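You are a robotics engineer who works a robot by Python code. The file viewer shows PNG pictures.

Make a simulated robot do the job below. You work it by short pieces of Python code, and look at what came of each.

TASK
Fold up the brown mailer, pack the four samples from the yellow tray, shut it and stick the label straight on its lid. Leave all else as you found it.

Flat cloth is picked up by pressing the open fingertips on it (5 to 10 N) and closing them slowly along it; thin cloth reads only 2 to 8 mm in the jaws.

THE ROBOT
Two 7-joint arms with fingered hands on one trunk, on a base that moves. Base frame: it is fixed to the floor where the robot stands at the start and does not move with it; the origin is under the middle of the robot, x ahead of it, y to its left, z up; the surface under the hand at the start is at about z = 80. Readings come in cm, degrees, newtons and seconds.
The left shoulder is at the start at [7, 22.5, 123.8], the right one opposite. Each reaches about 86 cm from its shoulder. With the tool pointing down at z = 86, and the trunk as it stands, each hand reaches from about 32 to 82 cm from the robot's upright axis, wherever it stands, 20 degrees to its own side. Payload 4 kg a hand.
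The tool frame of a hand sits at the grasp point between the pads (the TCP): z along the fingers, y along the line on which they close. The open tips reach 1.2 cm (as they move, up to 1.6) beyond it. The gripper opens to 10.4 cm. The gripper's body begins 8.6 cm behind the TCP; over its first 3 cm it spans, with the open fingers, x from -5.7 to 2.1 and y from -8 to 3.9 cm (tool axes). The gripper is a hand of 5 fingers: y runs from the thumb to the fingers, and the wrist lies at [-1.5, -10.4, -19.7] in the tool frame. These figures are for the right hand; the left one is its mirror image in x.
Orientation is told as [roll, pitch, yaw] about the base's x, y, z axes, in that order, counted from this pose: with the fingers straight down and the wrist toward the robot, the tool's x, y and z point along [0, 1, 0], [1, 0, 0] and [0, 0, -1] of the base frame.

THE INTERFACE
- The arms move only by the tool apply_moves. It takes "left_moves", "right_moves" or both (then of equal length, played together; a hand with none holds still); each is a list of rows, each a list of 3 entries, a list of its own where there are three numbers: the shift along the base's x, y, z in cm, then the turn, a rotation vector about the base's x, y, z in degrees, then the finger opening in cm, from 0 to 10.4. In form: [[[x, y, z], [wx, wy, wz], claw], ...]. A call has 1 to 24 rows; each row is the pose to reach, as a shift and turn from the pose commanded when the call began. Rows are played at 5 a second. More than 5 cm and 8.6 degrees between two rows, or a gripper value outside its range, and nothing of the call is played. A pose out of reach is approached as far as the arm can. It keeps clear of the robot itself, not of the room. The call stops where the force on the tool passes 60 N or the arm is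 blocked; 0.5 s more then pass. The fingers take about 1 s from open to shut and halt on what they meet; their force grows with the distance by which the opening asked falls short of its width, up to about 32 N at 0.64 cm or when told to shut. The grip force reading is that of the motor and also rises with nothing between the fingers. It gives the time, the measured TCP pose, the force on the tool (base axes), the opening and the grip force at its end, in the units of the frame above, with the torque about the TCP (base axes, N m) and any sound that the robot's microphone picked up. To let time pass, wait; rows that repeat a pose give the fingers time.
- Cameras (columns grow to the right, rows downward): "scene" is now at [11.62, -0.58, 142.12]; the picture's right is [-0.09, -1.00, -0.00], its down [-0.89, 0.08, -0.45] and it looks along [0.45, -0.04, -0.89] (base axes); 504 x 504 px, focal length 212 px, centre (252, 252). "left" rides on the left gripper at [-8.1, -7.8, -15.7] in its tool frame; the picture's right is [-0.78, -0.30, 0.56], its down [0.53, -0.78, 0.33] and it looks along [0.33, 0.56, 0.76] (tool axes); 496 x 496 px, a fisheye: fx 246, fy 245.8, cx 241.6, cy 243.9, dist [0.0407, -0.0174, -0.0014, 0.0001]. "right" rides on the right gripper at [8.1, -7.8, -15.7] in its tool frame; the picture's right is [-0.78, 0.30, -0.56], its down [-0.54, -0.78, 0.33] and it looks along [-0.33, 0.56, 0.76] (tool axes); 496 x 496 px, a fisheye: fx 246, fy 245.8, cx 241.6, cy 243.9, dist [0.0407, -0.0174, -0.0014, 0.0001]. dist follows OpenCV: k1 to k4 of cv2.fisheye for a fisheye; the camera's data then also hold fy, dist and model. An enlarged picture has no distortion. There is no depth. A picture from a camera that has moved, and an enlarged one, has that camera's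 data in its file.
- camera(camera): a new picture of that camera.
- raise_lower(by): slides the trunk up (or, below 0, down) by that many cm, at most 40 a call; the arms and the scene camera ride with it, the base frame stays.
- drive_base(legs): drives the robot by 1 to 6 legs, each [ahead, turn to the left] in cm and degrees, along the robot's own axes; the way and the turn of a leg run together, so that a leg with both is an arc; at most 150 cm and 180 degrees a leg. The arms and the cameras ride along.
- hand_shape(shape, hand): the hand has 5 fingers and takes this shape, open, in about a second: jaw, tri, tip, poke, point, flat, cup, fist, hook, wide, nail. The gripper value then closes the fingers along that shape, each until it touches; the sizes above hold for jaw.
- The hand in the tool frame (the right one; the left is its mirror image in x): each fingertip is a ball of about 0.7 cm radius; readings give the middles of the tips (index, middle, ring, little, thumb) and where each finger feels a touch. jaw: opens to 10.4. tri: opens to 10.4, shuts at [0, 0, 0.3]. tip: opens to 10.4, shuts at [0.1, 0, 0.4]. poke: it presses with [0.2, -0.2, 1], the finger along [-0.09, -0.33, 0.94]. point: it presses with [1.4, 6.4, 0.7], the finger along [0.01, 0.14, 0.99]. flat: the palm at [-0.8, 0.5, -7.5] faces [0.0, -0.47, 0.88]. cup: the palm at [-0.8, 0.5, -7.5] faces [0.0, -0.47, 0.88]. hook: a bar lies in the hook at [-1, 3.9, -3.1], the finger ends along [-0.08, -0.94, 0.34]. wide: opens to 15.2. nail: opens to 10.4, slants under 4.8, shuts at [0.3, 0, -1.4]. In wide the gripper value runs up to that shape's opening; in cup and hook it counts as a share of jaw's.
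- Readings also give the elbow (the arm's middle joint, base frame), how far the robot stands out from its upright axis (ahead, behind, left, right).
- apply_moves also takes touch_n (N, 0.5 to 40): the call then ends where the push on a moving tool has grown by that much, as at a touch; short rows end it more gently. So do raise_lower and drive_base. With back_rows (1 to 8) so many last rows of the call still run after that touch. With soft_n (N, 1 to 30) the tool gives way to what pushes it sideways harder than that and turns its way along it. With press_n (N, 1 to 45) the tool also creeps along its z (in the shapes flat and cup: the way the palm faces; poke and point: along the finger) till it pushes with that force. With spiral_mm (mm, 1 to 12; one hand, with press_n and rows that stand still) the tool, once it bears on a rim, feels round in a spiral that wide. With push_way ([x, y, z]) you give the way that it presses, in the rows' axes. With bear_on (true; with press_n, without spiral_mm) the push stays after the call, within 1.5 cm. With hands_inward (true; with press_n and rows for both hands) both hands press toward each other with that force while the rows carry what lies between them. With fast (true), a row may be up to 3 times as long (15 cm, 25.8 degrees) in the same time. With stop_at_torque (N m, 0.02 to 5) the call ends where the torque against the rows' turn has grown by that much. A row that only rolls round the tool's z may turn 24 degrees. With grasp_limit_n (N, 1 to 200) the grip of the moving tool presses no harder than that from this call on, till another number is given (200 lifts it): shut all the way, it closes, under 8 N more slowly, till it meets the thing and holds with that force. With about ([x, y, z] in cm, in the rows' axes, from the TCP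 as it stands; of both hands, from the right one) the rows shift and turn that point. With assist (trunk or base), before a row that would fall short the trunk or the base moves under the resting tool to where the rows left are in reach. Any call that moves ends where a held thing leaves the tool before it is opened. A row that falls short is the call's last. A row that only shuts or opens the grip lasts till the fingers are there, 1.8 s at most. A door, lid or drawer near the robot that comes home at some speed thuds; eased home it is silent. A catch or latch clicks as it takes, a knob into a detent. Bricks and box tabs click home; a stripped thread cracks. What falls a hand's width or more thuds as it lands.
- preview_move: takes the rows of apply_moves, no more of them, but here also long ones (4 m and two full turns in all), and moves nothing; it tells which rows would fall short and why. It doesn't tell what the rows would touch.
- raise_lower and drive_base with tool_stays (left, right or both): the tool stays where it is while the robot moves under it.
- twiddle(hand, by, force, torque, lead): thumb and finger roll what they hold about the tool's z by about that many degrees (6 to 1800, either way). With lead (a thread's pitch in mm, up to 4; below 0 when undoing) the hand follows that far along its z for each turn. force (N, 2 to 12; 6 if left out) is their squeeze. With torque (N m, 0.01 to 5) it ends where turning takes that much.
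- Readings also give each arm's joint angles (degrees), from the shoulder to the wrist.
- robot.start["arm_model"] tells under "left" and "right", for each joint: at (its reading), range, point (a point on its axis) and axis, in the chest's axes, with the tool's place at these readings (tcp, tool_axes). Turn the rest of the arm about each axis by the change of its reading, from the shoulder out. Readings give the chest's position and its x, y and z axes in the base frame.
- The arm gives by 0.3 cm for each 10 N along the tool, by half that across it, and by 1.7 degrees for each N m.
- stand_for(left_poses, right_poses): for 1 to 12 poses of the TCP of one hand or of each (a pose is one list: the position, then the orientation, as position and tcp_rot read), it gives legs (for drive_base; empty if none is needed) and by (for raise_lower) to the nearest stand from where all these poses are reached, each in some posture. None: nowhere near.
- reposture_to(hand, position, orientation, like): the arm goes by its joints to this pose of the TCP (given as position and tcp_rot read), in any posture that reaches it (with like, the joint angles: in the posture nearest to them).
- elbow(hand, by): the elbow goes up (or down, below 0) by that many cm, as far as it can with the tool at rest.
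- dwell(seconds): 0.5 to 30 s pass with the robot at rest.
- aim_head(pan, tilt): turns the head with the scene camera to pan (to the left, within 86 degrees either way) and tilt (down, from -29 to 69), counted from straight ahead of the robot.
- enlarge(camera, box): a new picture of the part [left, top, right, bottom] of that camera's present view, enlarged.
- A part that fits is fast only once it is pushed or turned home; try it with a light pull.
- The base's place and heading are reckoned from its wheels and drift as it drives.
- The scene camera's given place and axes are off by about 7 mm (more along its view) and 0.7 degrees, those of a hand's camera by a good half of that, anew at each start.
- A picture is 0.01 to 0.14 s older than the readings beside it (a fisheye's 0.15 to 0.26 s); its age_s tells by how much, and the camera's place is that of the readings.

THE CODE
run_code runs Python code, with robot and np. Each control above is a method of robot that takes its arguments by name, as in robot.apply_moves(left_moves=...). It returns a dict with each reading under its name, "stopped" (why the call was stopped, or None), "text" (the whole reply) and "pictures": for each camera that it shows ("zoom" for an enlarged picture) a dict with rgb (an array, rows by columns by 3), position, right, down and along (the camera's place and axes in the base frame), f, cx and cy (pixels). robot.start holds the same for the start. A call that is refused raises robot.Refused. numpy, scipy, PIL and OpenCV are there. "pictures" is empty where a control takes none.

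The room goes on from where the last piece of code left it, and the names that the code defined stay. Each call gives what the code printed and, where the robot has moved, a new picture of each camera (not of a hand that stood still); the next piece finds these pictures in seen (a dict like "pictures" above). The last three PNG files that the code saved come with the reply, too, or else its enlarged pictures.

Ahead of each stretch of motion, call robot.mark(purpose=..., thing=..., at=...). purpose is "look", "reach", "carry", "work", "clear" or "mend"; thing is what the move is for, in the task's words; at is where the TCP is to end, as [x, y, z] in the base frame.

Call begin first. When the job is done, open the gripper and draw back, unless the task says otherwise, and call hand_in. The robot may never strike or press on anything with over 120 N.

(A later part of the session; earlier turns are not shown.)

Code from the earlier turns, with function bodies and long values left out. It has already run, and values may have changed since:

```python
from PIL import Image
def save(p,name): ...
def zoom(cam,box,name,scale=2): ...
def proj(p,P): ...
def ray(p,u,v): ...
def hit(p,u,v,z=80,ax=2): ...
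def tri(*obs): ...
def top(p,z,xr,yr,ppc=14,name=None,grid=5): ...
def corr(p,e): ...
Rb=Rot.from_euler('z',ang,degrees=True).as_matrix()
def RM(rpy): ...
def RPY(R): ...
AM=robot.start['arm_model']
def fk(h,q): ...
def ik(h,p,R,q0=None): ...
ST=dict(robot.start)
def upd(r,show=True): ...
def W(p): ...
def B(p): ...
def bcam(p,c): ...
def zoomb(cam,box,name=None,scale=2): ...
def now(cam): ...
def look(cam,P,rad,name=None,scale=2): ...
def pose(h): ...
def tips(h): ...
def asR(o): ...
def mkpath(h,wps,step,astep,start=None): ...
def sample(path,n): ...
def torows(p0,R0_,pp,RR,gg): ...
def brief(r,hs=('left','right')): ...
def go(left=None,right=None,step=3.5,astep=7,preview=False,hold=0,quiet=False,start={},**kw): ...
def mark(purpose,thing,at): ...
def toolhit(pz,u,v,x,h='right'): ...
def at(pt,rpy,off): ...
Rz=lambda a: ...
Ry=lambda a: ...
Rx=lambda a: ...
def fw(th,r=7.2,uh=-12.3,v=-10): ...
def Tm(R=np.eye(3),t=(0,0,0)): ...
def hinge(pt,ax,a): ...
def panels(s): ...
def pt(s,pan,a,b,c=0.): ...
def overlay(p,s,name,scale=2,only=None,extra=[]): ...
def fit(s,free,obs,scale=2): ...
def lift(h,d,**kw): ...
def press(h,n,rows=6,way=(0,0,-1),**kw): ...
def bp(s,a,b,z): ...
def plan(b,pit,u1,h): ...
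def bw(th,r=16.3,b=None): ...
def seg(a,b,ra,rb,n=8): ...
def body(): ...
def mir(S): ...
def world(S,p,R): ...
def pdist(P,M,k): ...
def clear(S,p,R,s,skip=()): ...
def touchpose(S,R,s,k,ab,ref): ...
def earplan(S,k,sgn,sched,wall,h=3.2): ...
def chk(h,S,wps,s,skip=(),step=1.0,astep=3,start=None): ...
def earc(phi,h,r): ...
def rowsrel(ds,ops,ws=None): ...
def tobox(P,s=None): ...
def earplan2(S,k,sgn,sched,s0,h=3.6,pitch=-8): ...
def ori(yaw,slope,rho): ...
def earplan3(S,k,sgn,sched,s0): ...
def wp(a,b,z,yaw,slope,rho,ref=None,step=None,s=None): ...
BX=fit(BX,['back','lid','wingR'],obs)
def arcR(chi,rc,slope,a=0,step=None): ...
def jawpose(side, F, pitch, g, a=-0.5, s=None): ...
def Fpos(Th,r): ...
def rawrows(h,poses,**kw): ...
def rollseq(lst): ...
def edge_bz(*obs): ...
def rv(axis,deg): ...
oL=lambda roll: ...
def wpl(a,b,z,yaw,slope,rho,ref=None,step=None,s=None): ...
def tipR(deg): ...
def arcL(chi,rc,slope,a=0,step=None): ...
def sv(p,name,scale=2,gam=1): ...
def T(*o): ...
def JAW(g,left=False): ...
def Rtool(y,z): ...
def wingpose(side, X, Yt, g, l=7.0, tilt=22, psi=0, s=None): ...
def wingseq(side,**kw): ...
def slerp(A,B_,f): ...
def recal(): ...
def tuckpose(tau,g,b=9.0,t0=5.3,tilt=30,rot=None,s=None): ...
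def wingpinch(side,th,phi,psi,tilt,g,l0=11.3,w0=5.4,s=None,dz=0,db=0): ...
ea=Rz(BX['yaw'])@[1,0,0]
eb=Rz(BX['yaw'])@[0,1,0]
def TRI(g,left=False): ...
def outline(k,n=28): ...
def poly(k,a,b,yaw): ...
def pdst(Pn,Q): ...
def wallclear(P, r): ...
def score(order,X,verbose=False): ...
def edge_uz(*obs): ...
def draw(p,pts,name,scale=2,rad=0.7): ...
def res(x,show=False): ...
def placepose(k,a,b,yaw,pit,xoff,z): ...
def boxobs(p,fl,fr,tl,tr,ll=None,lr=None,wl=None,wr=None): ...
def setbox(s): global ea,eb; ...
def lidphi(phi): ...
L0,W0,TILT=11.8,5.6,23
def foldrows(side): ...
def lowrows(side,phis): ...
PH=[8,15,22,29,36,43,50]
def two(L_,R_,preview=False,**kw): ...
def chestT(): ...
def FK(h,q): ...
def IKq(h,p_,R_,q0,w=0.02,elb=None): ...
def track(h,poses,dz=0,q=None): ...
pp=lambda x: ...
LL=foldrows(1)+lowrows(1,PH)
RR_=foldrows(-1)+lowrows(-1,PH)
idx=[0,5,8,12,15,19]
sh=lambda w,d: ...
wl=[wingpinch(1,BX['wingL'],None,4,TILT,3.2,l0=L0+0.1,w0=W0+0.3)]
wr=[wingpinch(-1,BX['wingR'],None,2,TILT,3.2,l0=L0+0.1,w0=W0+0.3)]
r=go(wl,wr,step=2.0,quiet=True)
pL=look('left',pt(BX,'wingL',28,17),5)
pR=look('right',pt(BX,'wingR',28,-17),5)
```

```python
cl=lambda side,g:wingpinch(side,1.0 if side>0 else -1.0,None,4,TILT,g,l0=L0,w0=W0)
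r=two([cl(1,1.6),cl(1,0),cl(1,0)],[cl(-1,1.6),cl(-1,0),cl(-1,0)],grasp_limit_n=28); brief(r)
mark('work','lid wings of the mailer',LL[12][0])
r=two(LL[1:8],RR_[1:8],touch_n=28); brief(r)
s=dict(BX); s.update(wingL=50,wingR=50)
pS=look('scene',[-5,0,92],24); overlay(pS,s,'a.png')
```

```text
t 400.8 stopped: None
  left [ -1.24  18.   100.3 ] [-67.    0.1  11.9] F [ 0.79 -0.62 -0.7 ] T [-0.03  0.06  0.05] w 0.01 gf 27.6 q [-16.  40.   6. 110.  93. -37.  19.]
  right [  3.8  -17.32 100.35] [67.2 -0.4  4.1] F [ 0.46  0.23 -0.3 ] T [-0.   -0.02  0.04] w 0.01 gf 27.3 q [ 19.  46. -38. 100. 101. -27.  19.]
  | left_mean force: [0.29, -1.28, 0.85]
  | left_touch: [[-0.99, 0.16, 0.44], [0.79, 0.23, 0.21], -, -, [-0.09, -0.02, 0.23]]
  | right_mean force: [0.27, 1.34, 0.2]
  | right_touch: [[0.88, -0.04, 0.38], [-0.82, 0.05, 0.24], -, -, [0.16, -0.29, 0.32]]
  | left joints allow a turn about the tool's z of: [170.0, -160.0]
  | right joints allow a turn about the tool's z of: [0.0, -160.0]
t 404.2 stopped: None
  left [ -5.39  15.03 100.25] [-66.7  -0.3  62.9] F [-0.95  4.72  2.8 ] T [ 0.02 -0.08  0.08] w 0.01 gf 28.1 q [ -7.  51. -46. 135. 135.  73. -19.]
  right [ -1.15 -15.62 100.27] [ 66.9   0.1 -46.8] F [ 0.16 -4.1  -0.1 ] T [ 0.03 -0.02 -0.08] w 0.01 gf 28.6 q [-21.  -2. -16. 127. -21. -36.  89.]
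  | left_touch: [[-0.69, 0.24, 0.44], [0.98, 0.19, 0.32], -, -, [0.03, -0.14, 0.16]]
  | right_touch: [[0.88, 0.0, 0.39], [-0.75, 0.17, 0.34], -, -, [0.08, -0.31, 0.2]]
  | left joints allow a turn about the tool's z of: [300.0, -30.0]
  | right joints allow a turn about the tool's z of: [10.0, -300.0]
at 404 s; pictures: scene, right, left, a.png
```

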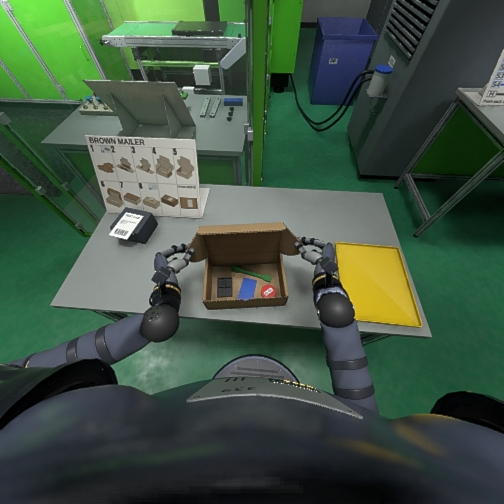

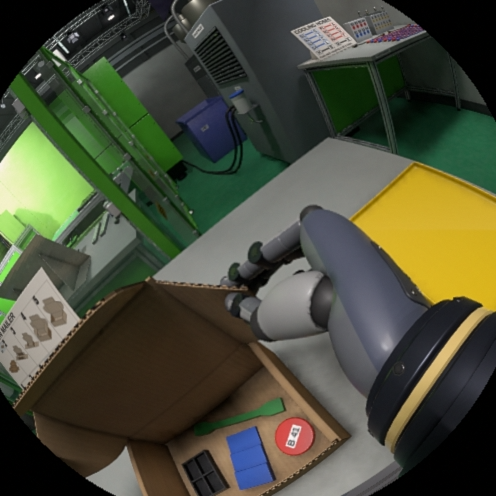

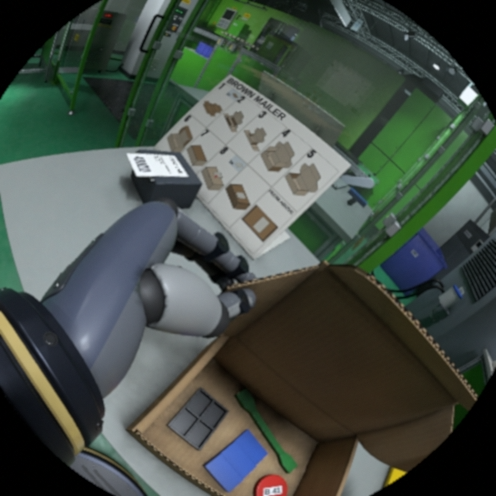

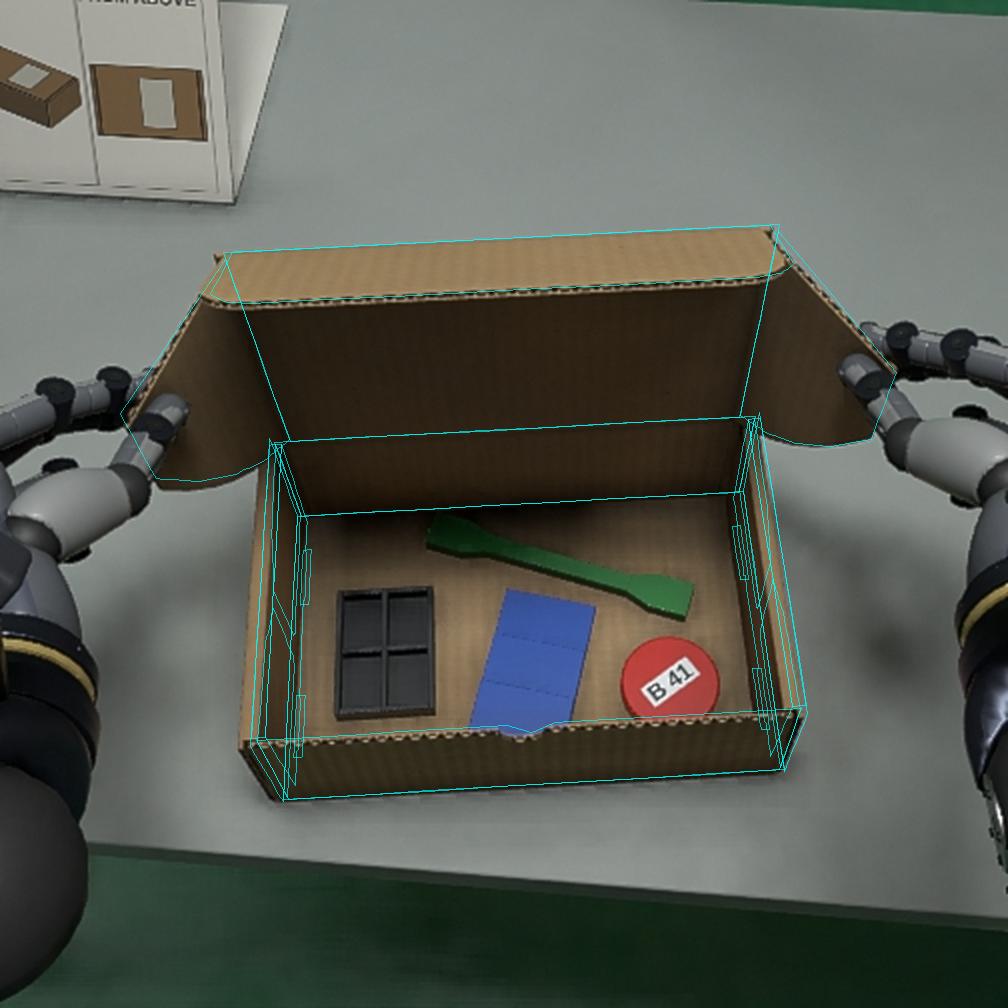

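```python
r_=two(LL[8:],RR_[8:],preview=True)
if 'every row' in r_['text']:
    r=two(LL[8:13],RR_[8:13],touch_n=15,grasp_limit_n=18); brief(r)
s=dict(BX); s.update(wingL=93,wingR=93)
pS=look('scene',[-5,0,92],22,'a.png')
pL=look('left',pt(s,'lid',17,11.8),9,'b.png'); pR=look('right',pt(s,'lid',17,-11.8),9,'c.png')
```

```text
every row is in reach
left fingertips at the last pose, as now bent (base frame): [[33.8, 7.4, 92.3], [33.1, 7.7, 90.8], [26.5, 10.1, 92.1], [25.7, 10.3, 91.1], [32.8, 6.5, 91.7]]
right fingertips at the last pose, as now bent (base frame): [[31.4, -15.1, 92.5], [30.6, -15.5, 90.8], [23.5, -16.2, 92.0], [22.6, -16.3, 91.1], [30.5, -14.3, 91.7]]
t 407.3 stopped: None
  left [ -6.21  10.77 100.04] [-67.2   0.1  78.1] F [-0.51  6.18  1.1 ] T [0.04 0.04 0.35] w 0.06 gf 17.9 q [ -5.  29. -52. 130. 122.  91. -27.]
  right [ -2.76 -11.89 100.08] [ 67.3  -0.1 -62.6] F [ 1.21 -7.65  0.3 ] T [ 0.07 -0.   -0.37] w 0.01 gf 18.2 q [ -6.  11. -48. 121. -60. -71. 138.]
  | left_touch: [[-0.9, 0.33, 0.55], [0.6, 0.29, 1.01], -, -, [0.02, -0.54, -0.38]]
  | right_touch: [[1.07, 0.18, 0.58], [-0.64, -0.04, 0.94], -, -, [0.22, -0.71, -0.3]]
  | left joints allow a turn about the tool's z of: [170.0, -70.0]
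  | right joints allow a turn about the tool's z of: [40.0, -360.0]
at 407 s; pictures: scene, right, left, a.png, b.png, c.png
```

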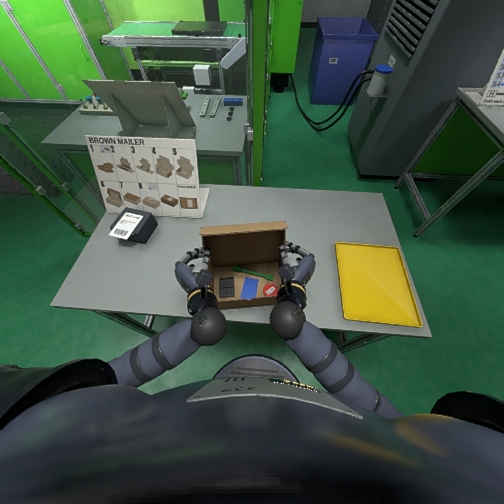

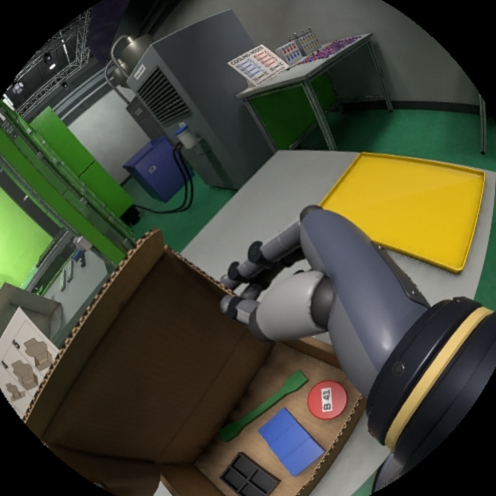

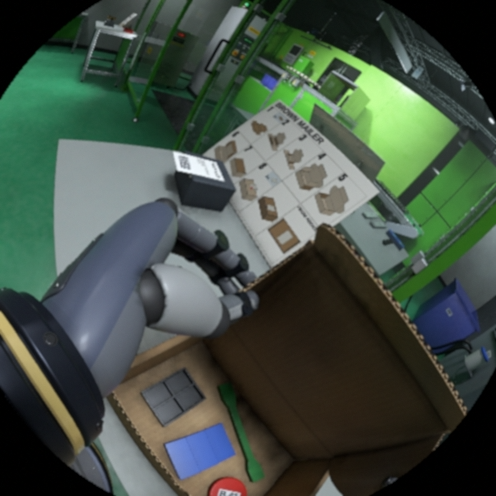

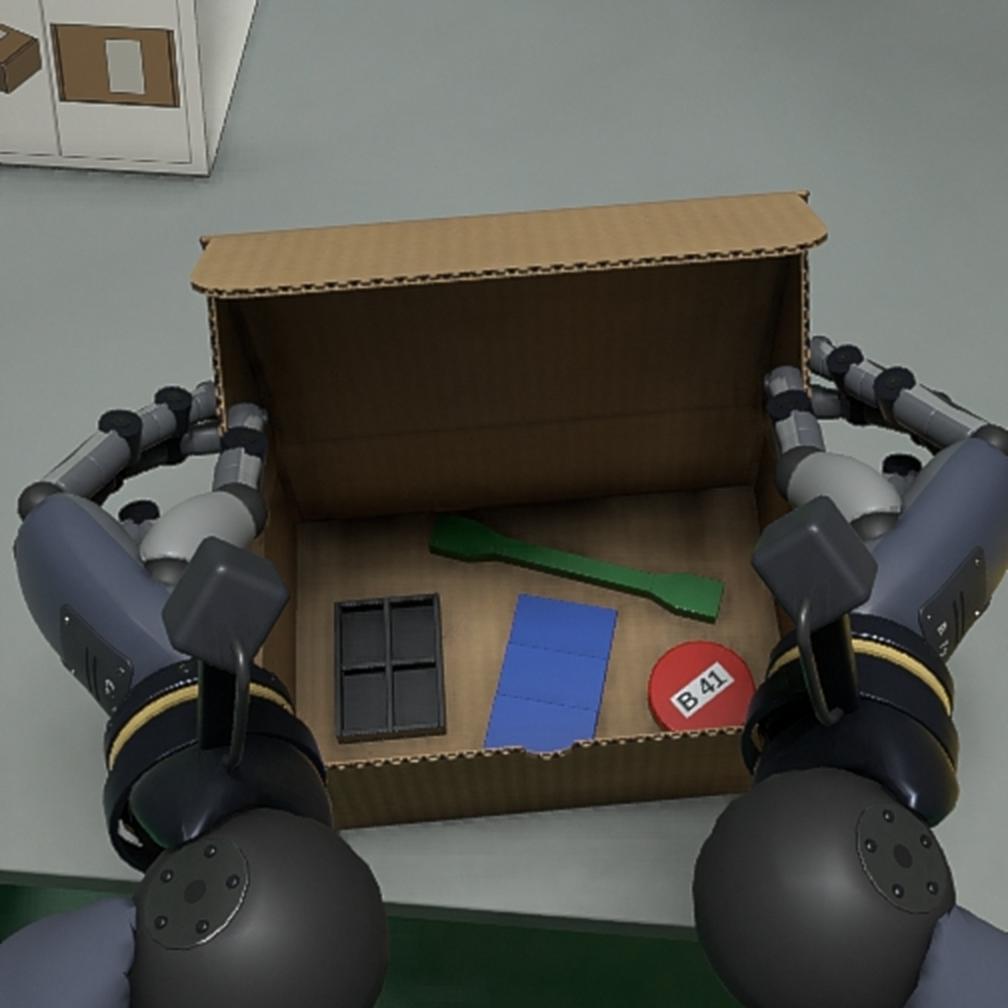

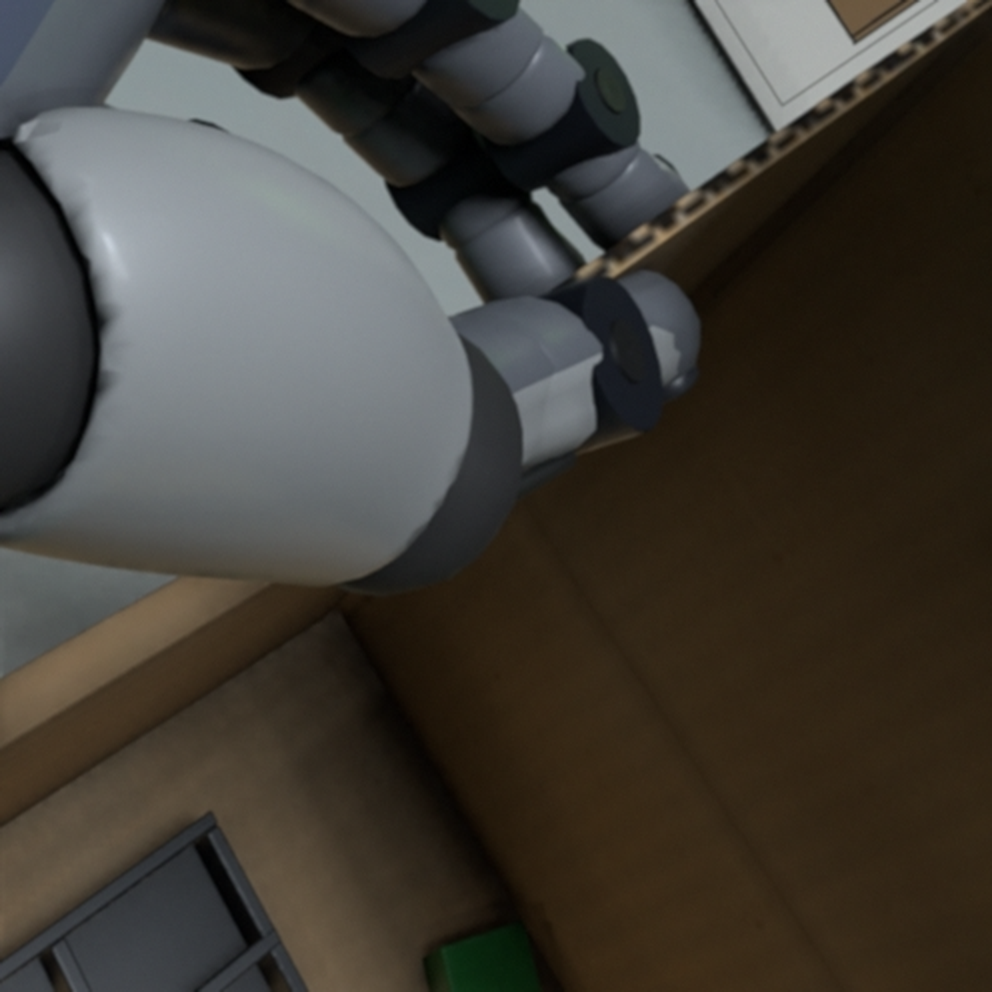

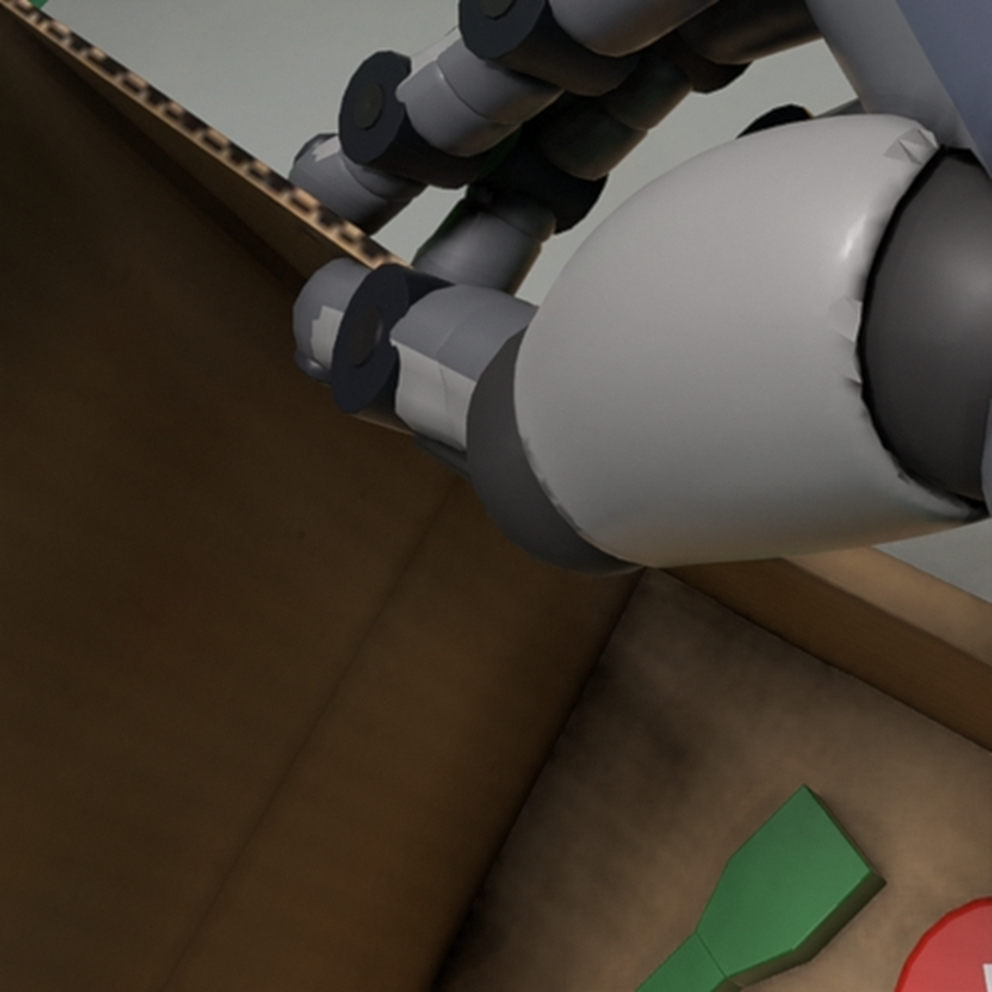

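```python
obs=[(pS,'lid',32.65,11.8,202,240),(pS,'lid',32.65,-11.8,807,193),(pS,'floor',8.07,12.06,297,521),(pS,'floor',8.07,-12.06,752,486),(pS,'front',-15.4,0,551,755),(pS,'wingL',29.25,19.1,223,438),(pS,'wingR',29.25,-19.1,806,394),(pS,'tuck',40.2,9.4,228,294),(pS,'tuck',40.2,-9.4,800,248),
(pL,'floor',8.07,12.06,340,612),(pR,'floor',8.07,-12.06,650,571)]
s=dict(BX); s.update(wingL=93,wingR=93)
s=fit(s,['x','y','yaw','lid','wingL','wingR','tuck'],obs); overlay(pS,s,'a.png'); SB=s
for h,k in(('left','wingL'),('right','wingR')):
    p_,R_=pose(h); M=panels(s)[k]; print(h,(np.linalg.inv(M)@np.r_[p_+R_@[0,0,0.35],1]).round(2),tobox(p_,s).round(2))
overlay(pL,s,'b.png',only=['wingL','lid','inL','floor']); overlay(pR,s,'c.png',only=['wingR','lid','inR','floor'])
```

```text
{'x': -6.13, 'y': -1.2, 'yaw': 9.73, 'lid': 1.72, 'wingL': 92.31, 'wingR': 97.19, 'tuck': 52.4} res cm [0.15 0.13 0.09 0.1  0.23 0.23 0.07 0.4  0.43 0.27 0.06]
left [28.23 17.21 -0.11  1.  ] [  1.95  11.81 100.04]
right [ 28.29 -17.69   0.06   1.  ] [  1.51 -11.1  100.08]
at 407 s; pictures: a.png, b.png, c.png
```

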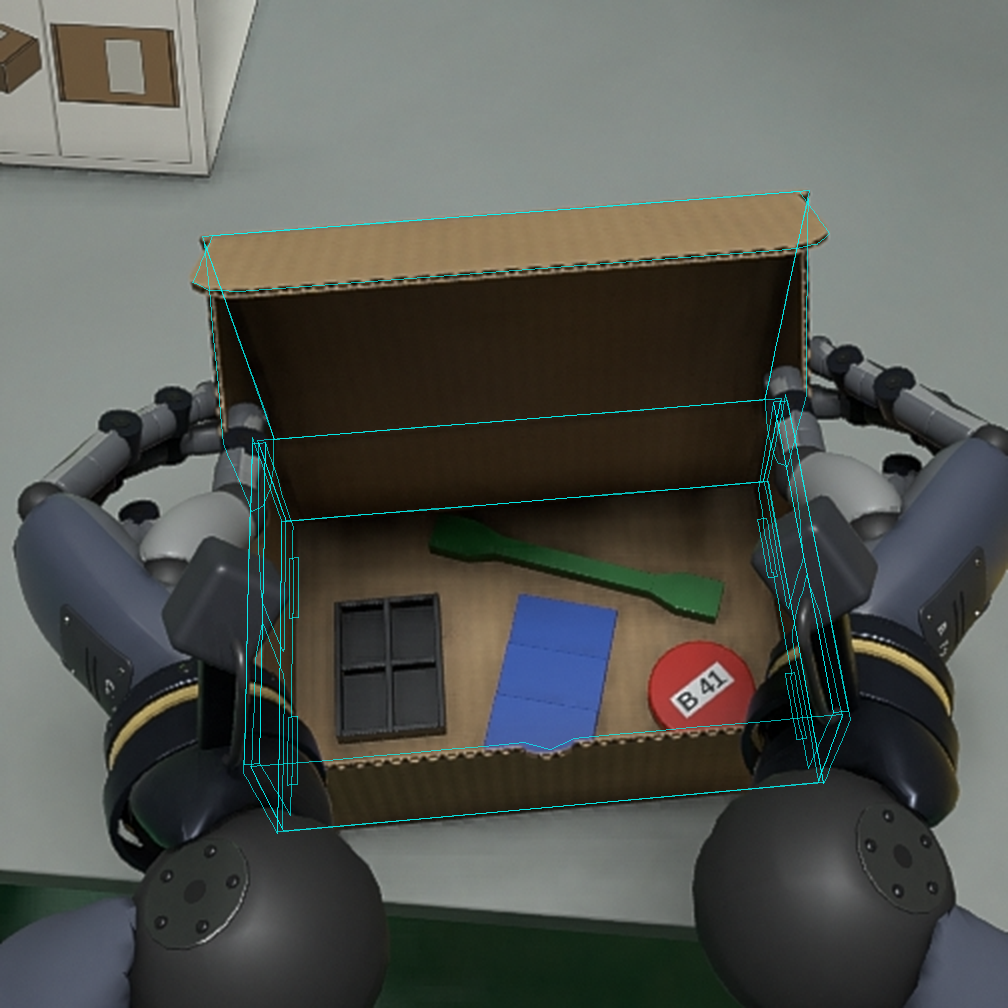

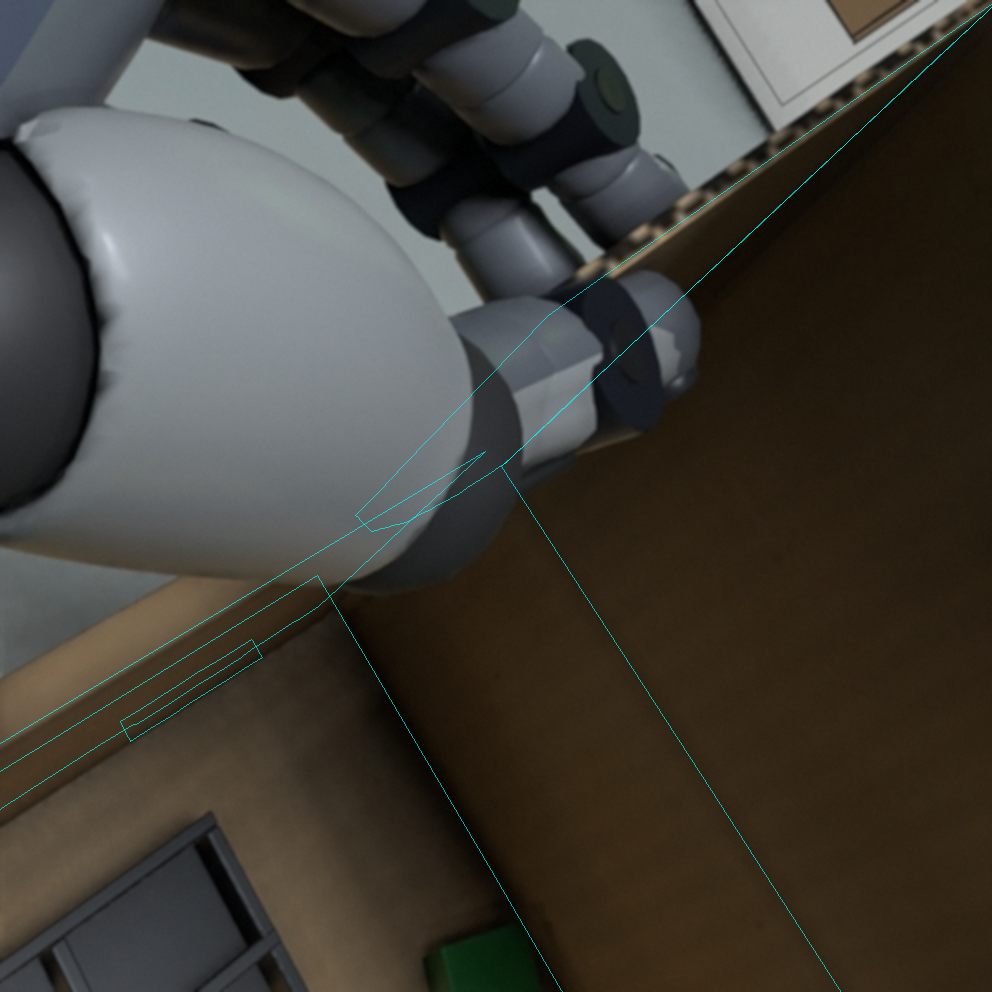

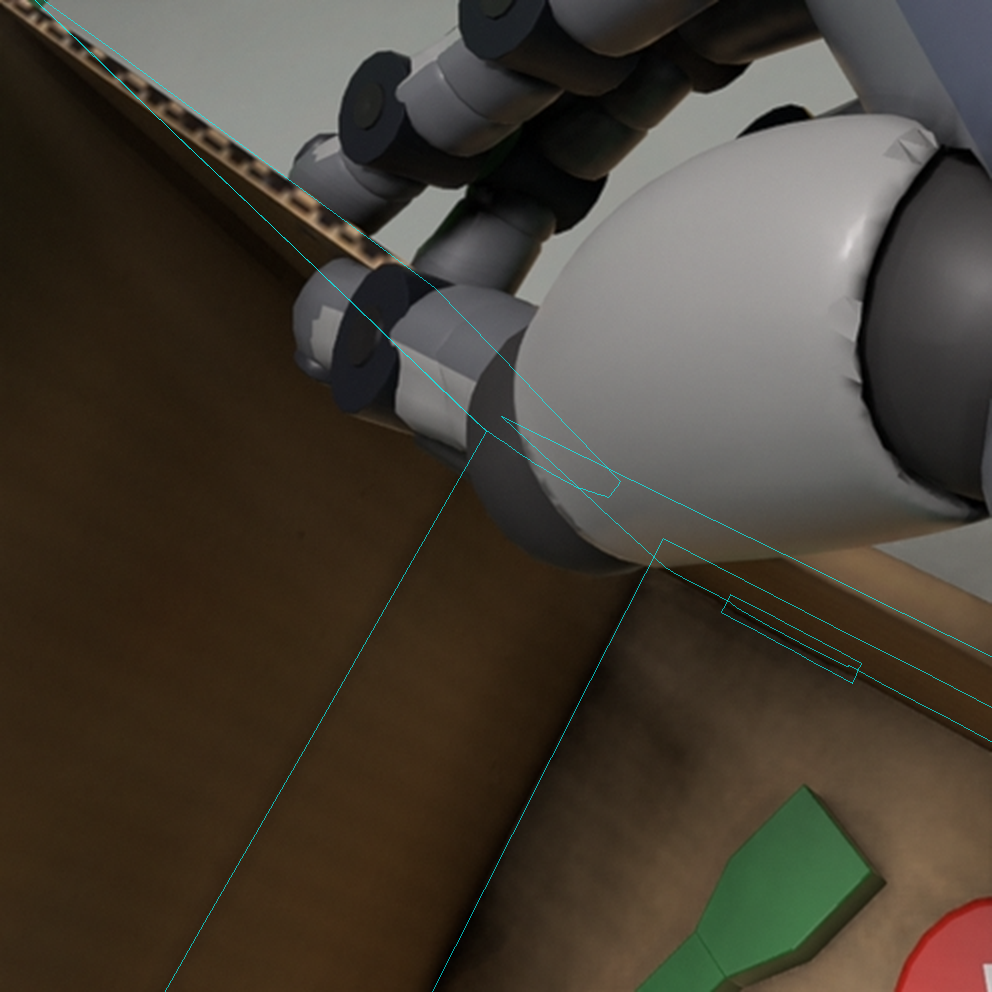

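```python
s=dict(SB); s['yaw']=9.4; s['x']=-6.3; setbox(s)
Hh=pt(BX,'lid',16.5,0); print(tobox(Hh))
def swing(h,dphi,extra=0):
    p_,R_=pose(h); P=p_+R_@[0,0,0.35]; return (at(Hh+rv(eb,-dphi)@(P-Hh)+extra*eb,R_,[0,0,0.35]),R_,0)
D=[2,7,13,19,24,29,34]
Lr=[swing('left',d,-0.3) for d in D]; Rr_=[swing('right',d,0) for d in D]
mark('work','lid of the mailer',swing('left',48)[0])
r_=two([swing('left',d,-0.3) for d in D+[41,48]],[swing('right',d) for d in D+[41,48]],preview=True)
fin={'left':[swing('left',d,-0.2) for d in (39,44,48)],'right':[swing('right',d,-0.1) for d in (39,44,48)]}
r=two(Lr,Rr_,touch_n=12); brief(r)
s=dict(BX); s['lid']=BX['lid']+34
pS=look('scene',[-5,0,90],22); overlay(pS,s,'a.png')
pL=look('left',bp(BX,3,11.8,88),7,'b.png'); pR=look('right',bp(BX,3,-11.8,88),7,'c.png')
```

```text
[ 8.12  0.   88.4 ]
every row is in reach
left fingertips at the last pose, as now bent (base frame): [[33.8, 7.0, 92.5], [33.1, 7.3, 91.0], [26.5, 9.6, 92.3], [25.6, 9.8, 91.3], [32.8, 5.8, 92.0]]
right fingertips at the last pose, as now bent (base frame): [[31.5, -15.4, 92.4], [30.5, -15.4, 90.7], [23.6, -16.4, 92.0], [22.7, -16.5, 91.1], [30.7, -14.2, 91.9]]
t 410.9 stopped: None
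  left [-11.44   9.6   95.29] [-68.2   0.3  78.2] F [-4.21  5.71  7.4 ] T [ 0.01 -0.17  0.3 ] w 0.01 gf 18.4 q [-13.  29. -57. 124. 112.  90. -16.]
  right [ -8.17 -12.76  95.03] [ 68.2  -0.1 -62.9] F [-0.81 -7.46  2.  ] T [ 0.21 -0.21 -0.42] w 0.01 gf 18.1 q [-15.  16. -51. 118. -70. -68. 152.]
  | left_touch: [[-0.95, 0.45, 0.51], [0.54, 0.31, 0.96], -, -, [0.11, -0.48, -0.3]]
  | right_touch: [[1.14, 0.4, 0.68], [-0.69, -0.06, 0.91], -, -, [-0.01, -0.58, -0.21]]
  | left joints allow a turn about the tool's z of: [180.0, -70.0]
  | right joints allow a turn about the tool's z of: [80.0, -340.0]
at 411 s; pictures: scene, right, left, a.png, b.png, c.png
```

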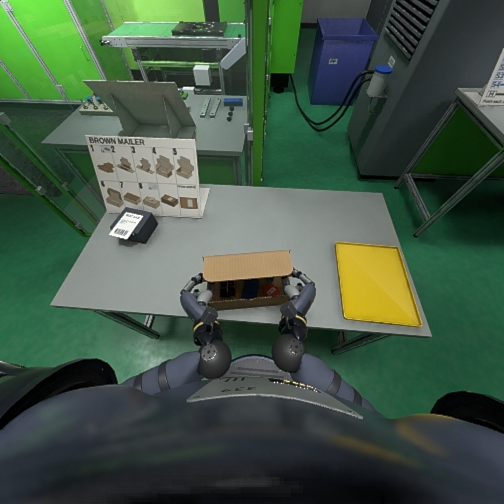

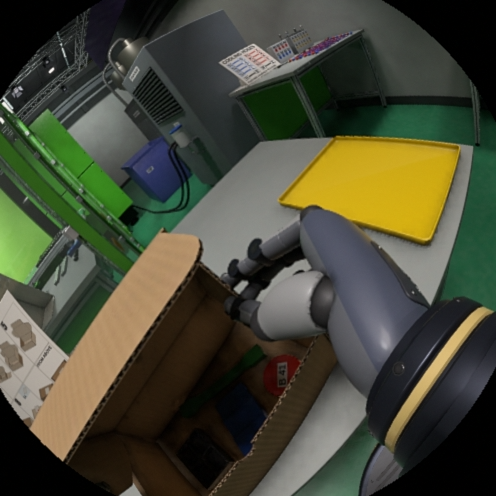

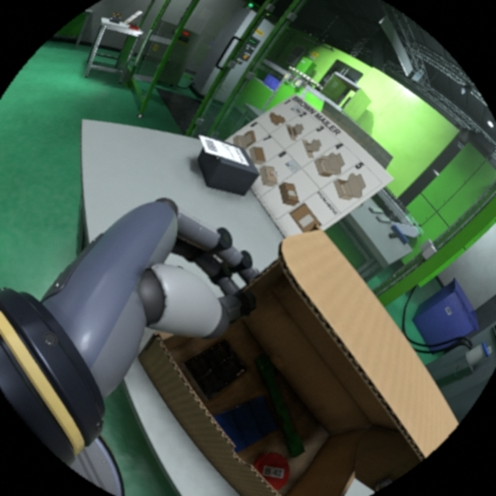

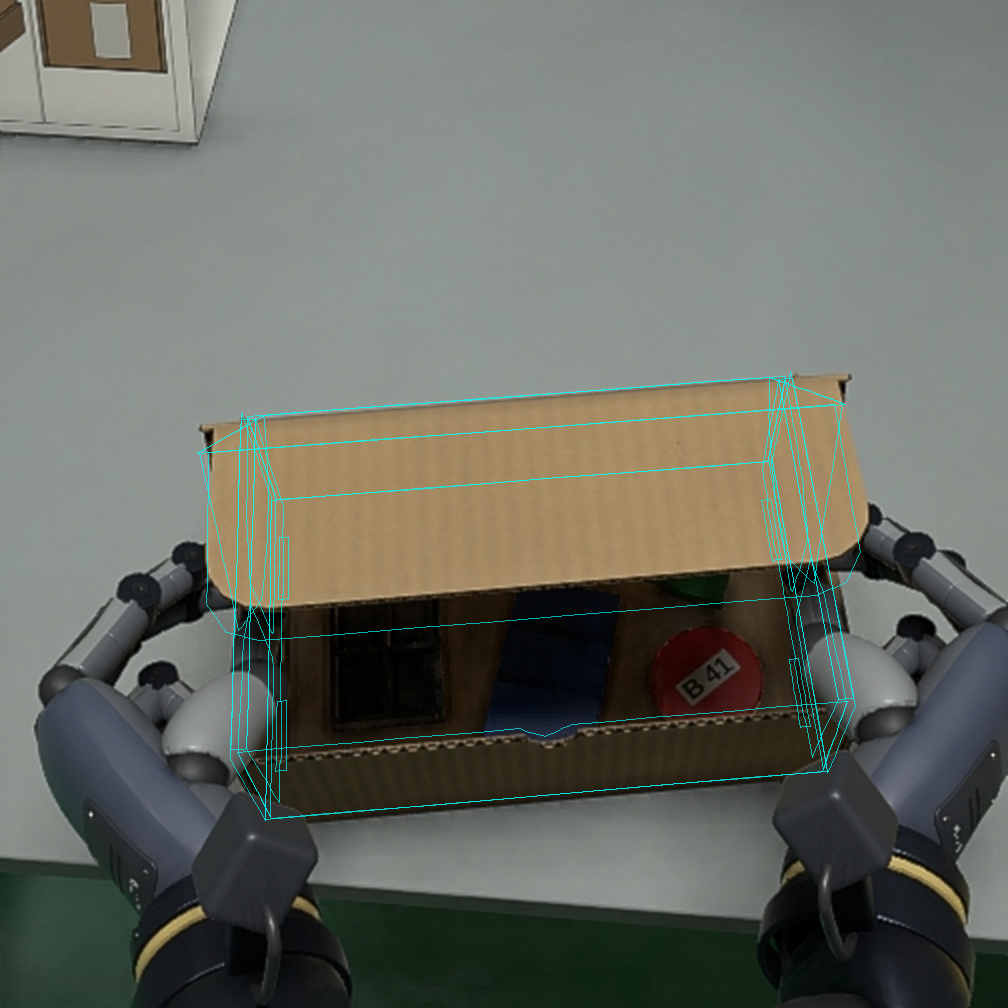

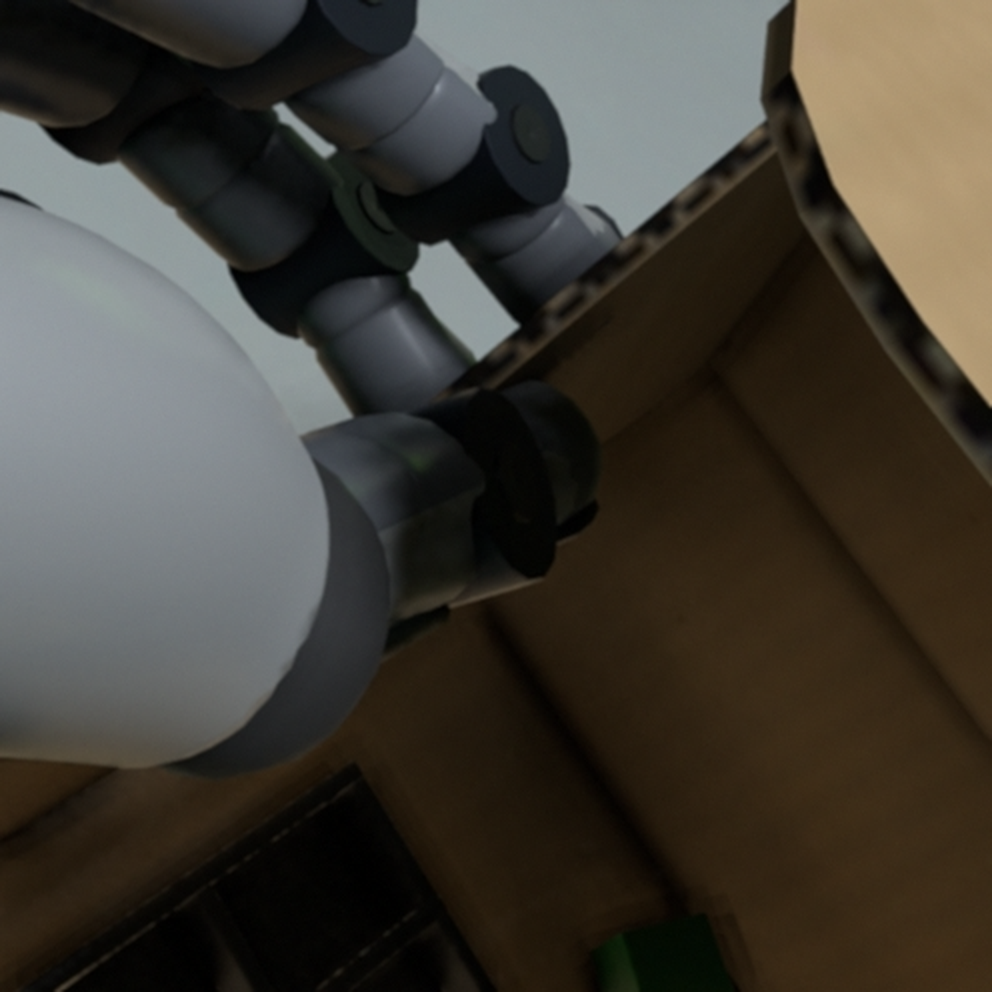

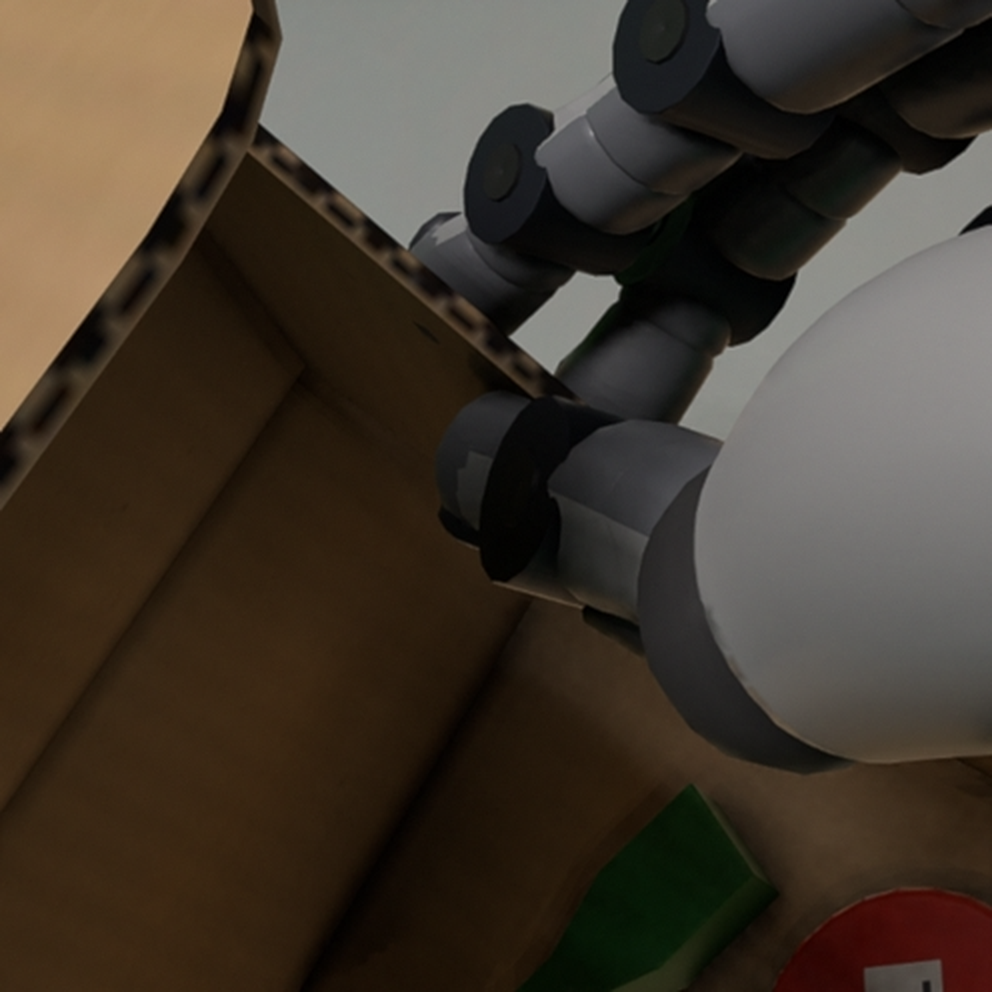

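```python
def gam(n,g=0.55): Image.open(n).point(lambda v:int(255*(v/255)**g)).save(n)
pR=look('right',bp(BX,3,11.8,89),6,'a.png'); gam('a.png')
pL=look('left',bp(BX,3,-11.8,89),6,'b.png'); gam('b.png')
```

```text
at 411 s; pictures: a.png, b.png
```

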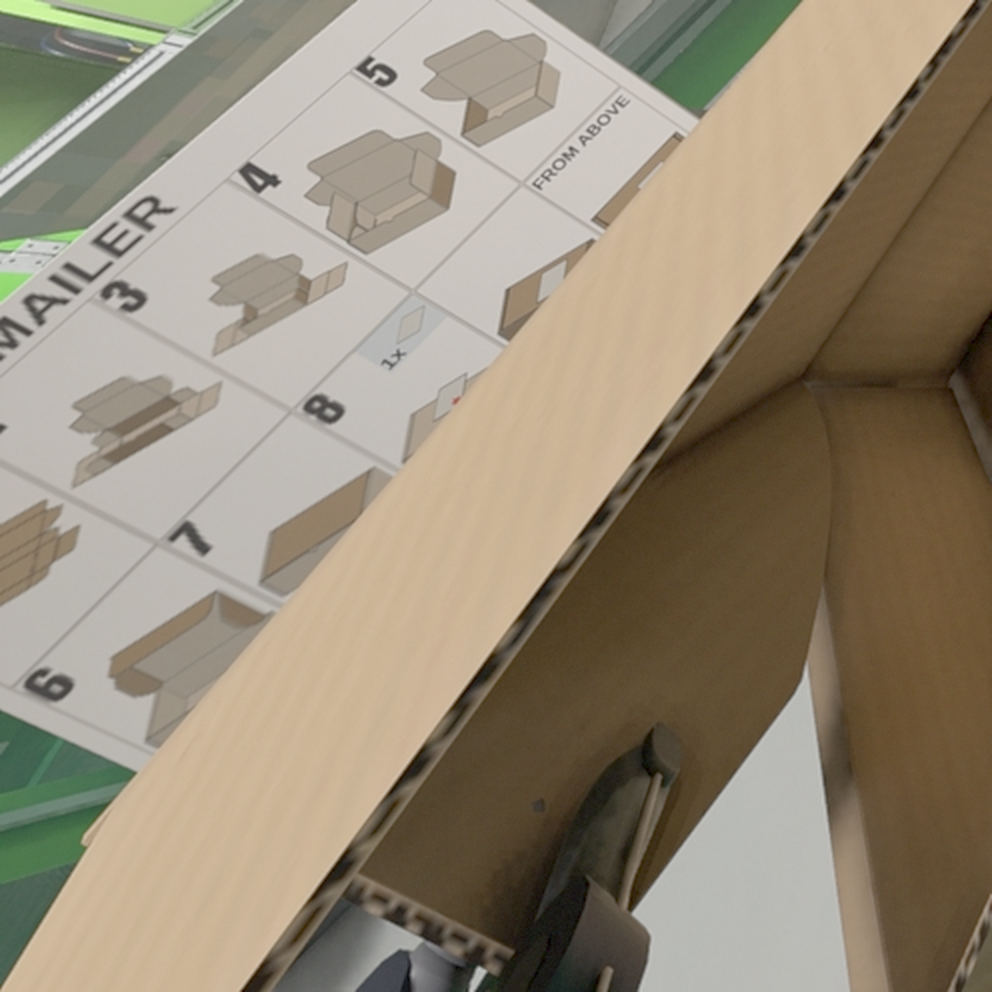

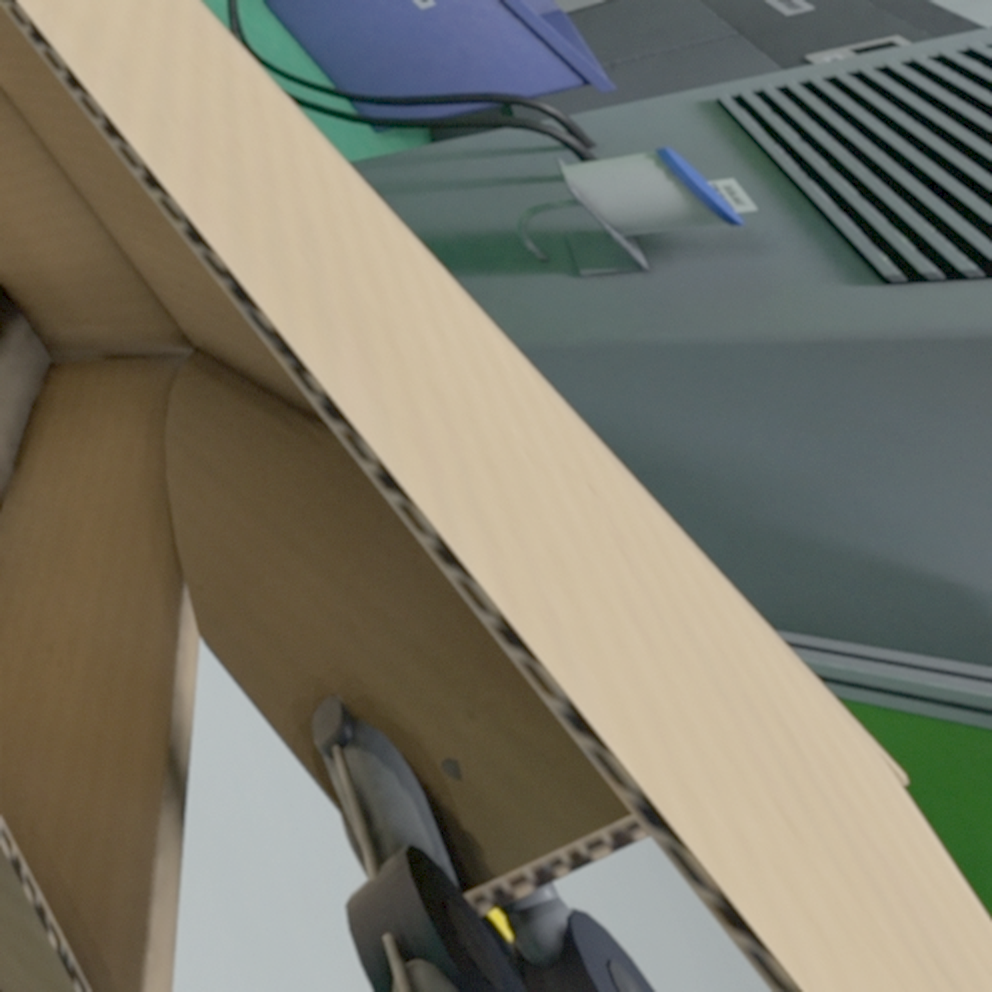

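```python
Lr=[swing('left',d,0.05) for d in (5,10,14.5)]; Rr_=[swing('right',d,-0.05) for d in (5,10,14.5)]
Lr=[(x[0]-0.25*ea*(i+1)/3,x[1],0) for i,x in enumerate(Lr)]; Rr_=[(x[0]-0.25*ea*(i+1)/3,x[1],0) for i,x in enumerate(Rr_)]
r=two(Lr,Rr_,touch_n=10,grasp_limit_n=14); brief(r)
pS=look('scene',[-6,0,90],22,'a.png')
pR=look('right',bp(BX,0,11.8,90),8,'b.png'); gam('b.png')
pL=look('left',bp(BX,0,-11.8,90),8,'c.png'); gam('c.png')
```

```text
t 412.7 stopped: None
  left [-12.96   9.34  92.03] [-67.8   0.2  77.9] F [-0.24  4.8   2.5 ] T [-0.09 -0.23  0.26] w 0.01 gf 14.0 q [-15.  29. -58. 119. 110.  88. -11.]
  right [ -9.54 -12.98  91.91] [ 67.8   0.  -62.4] F [-0.03 -5.7   1.1 ] T [ 0.16 -0.16 -0.27] w 0.01 gf 13.6 q [-17.  17. -52. 114. -74. -66. 158.]
  | left_touch: [[-1.02, 0.33, 0.65], [0.67, 0.22, 0.89], -, -, [0.17, -0.54, -0.31]]
  | right_touch: [[1.0, 0.19, 0.7], [-0.8, -0.2, 0.6], -, -, [-0.23, -0.56, -0.1]]
  | left joints allow a turn about the tool's z of: [180.0, -70.0]
  | right joints allow a turn about the tool's z of: [110.0, -340.0]
at 413 s; pictures: scene, right, left, a.png, b.png, c.png
```

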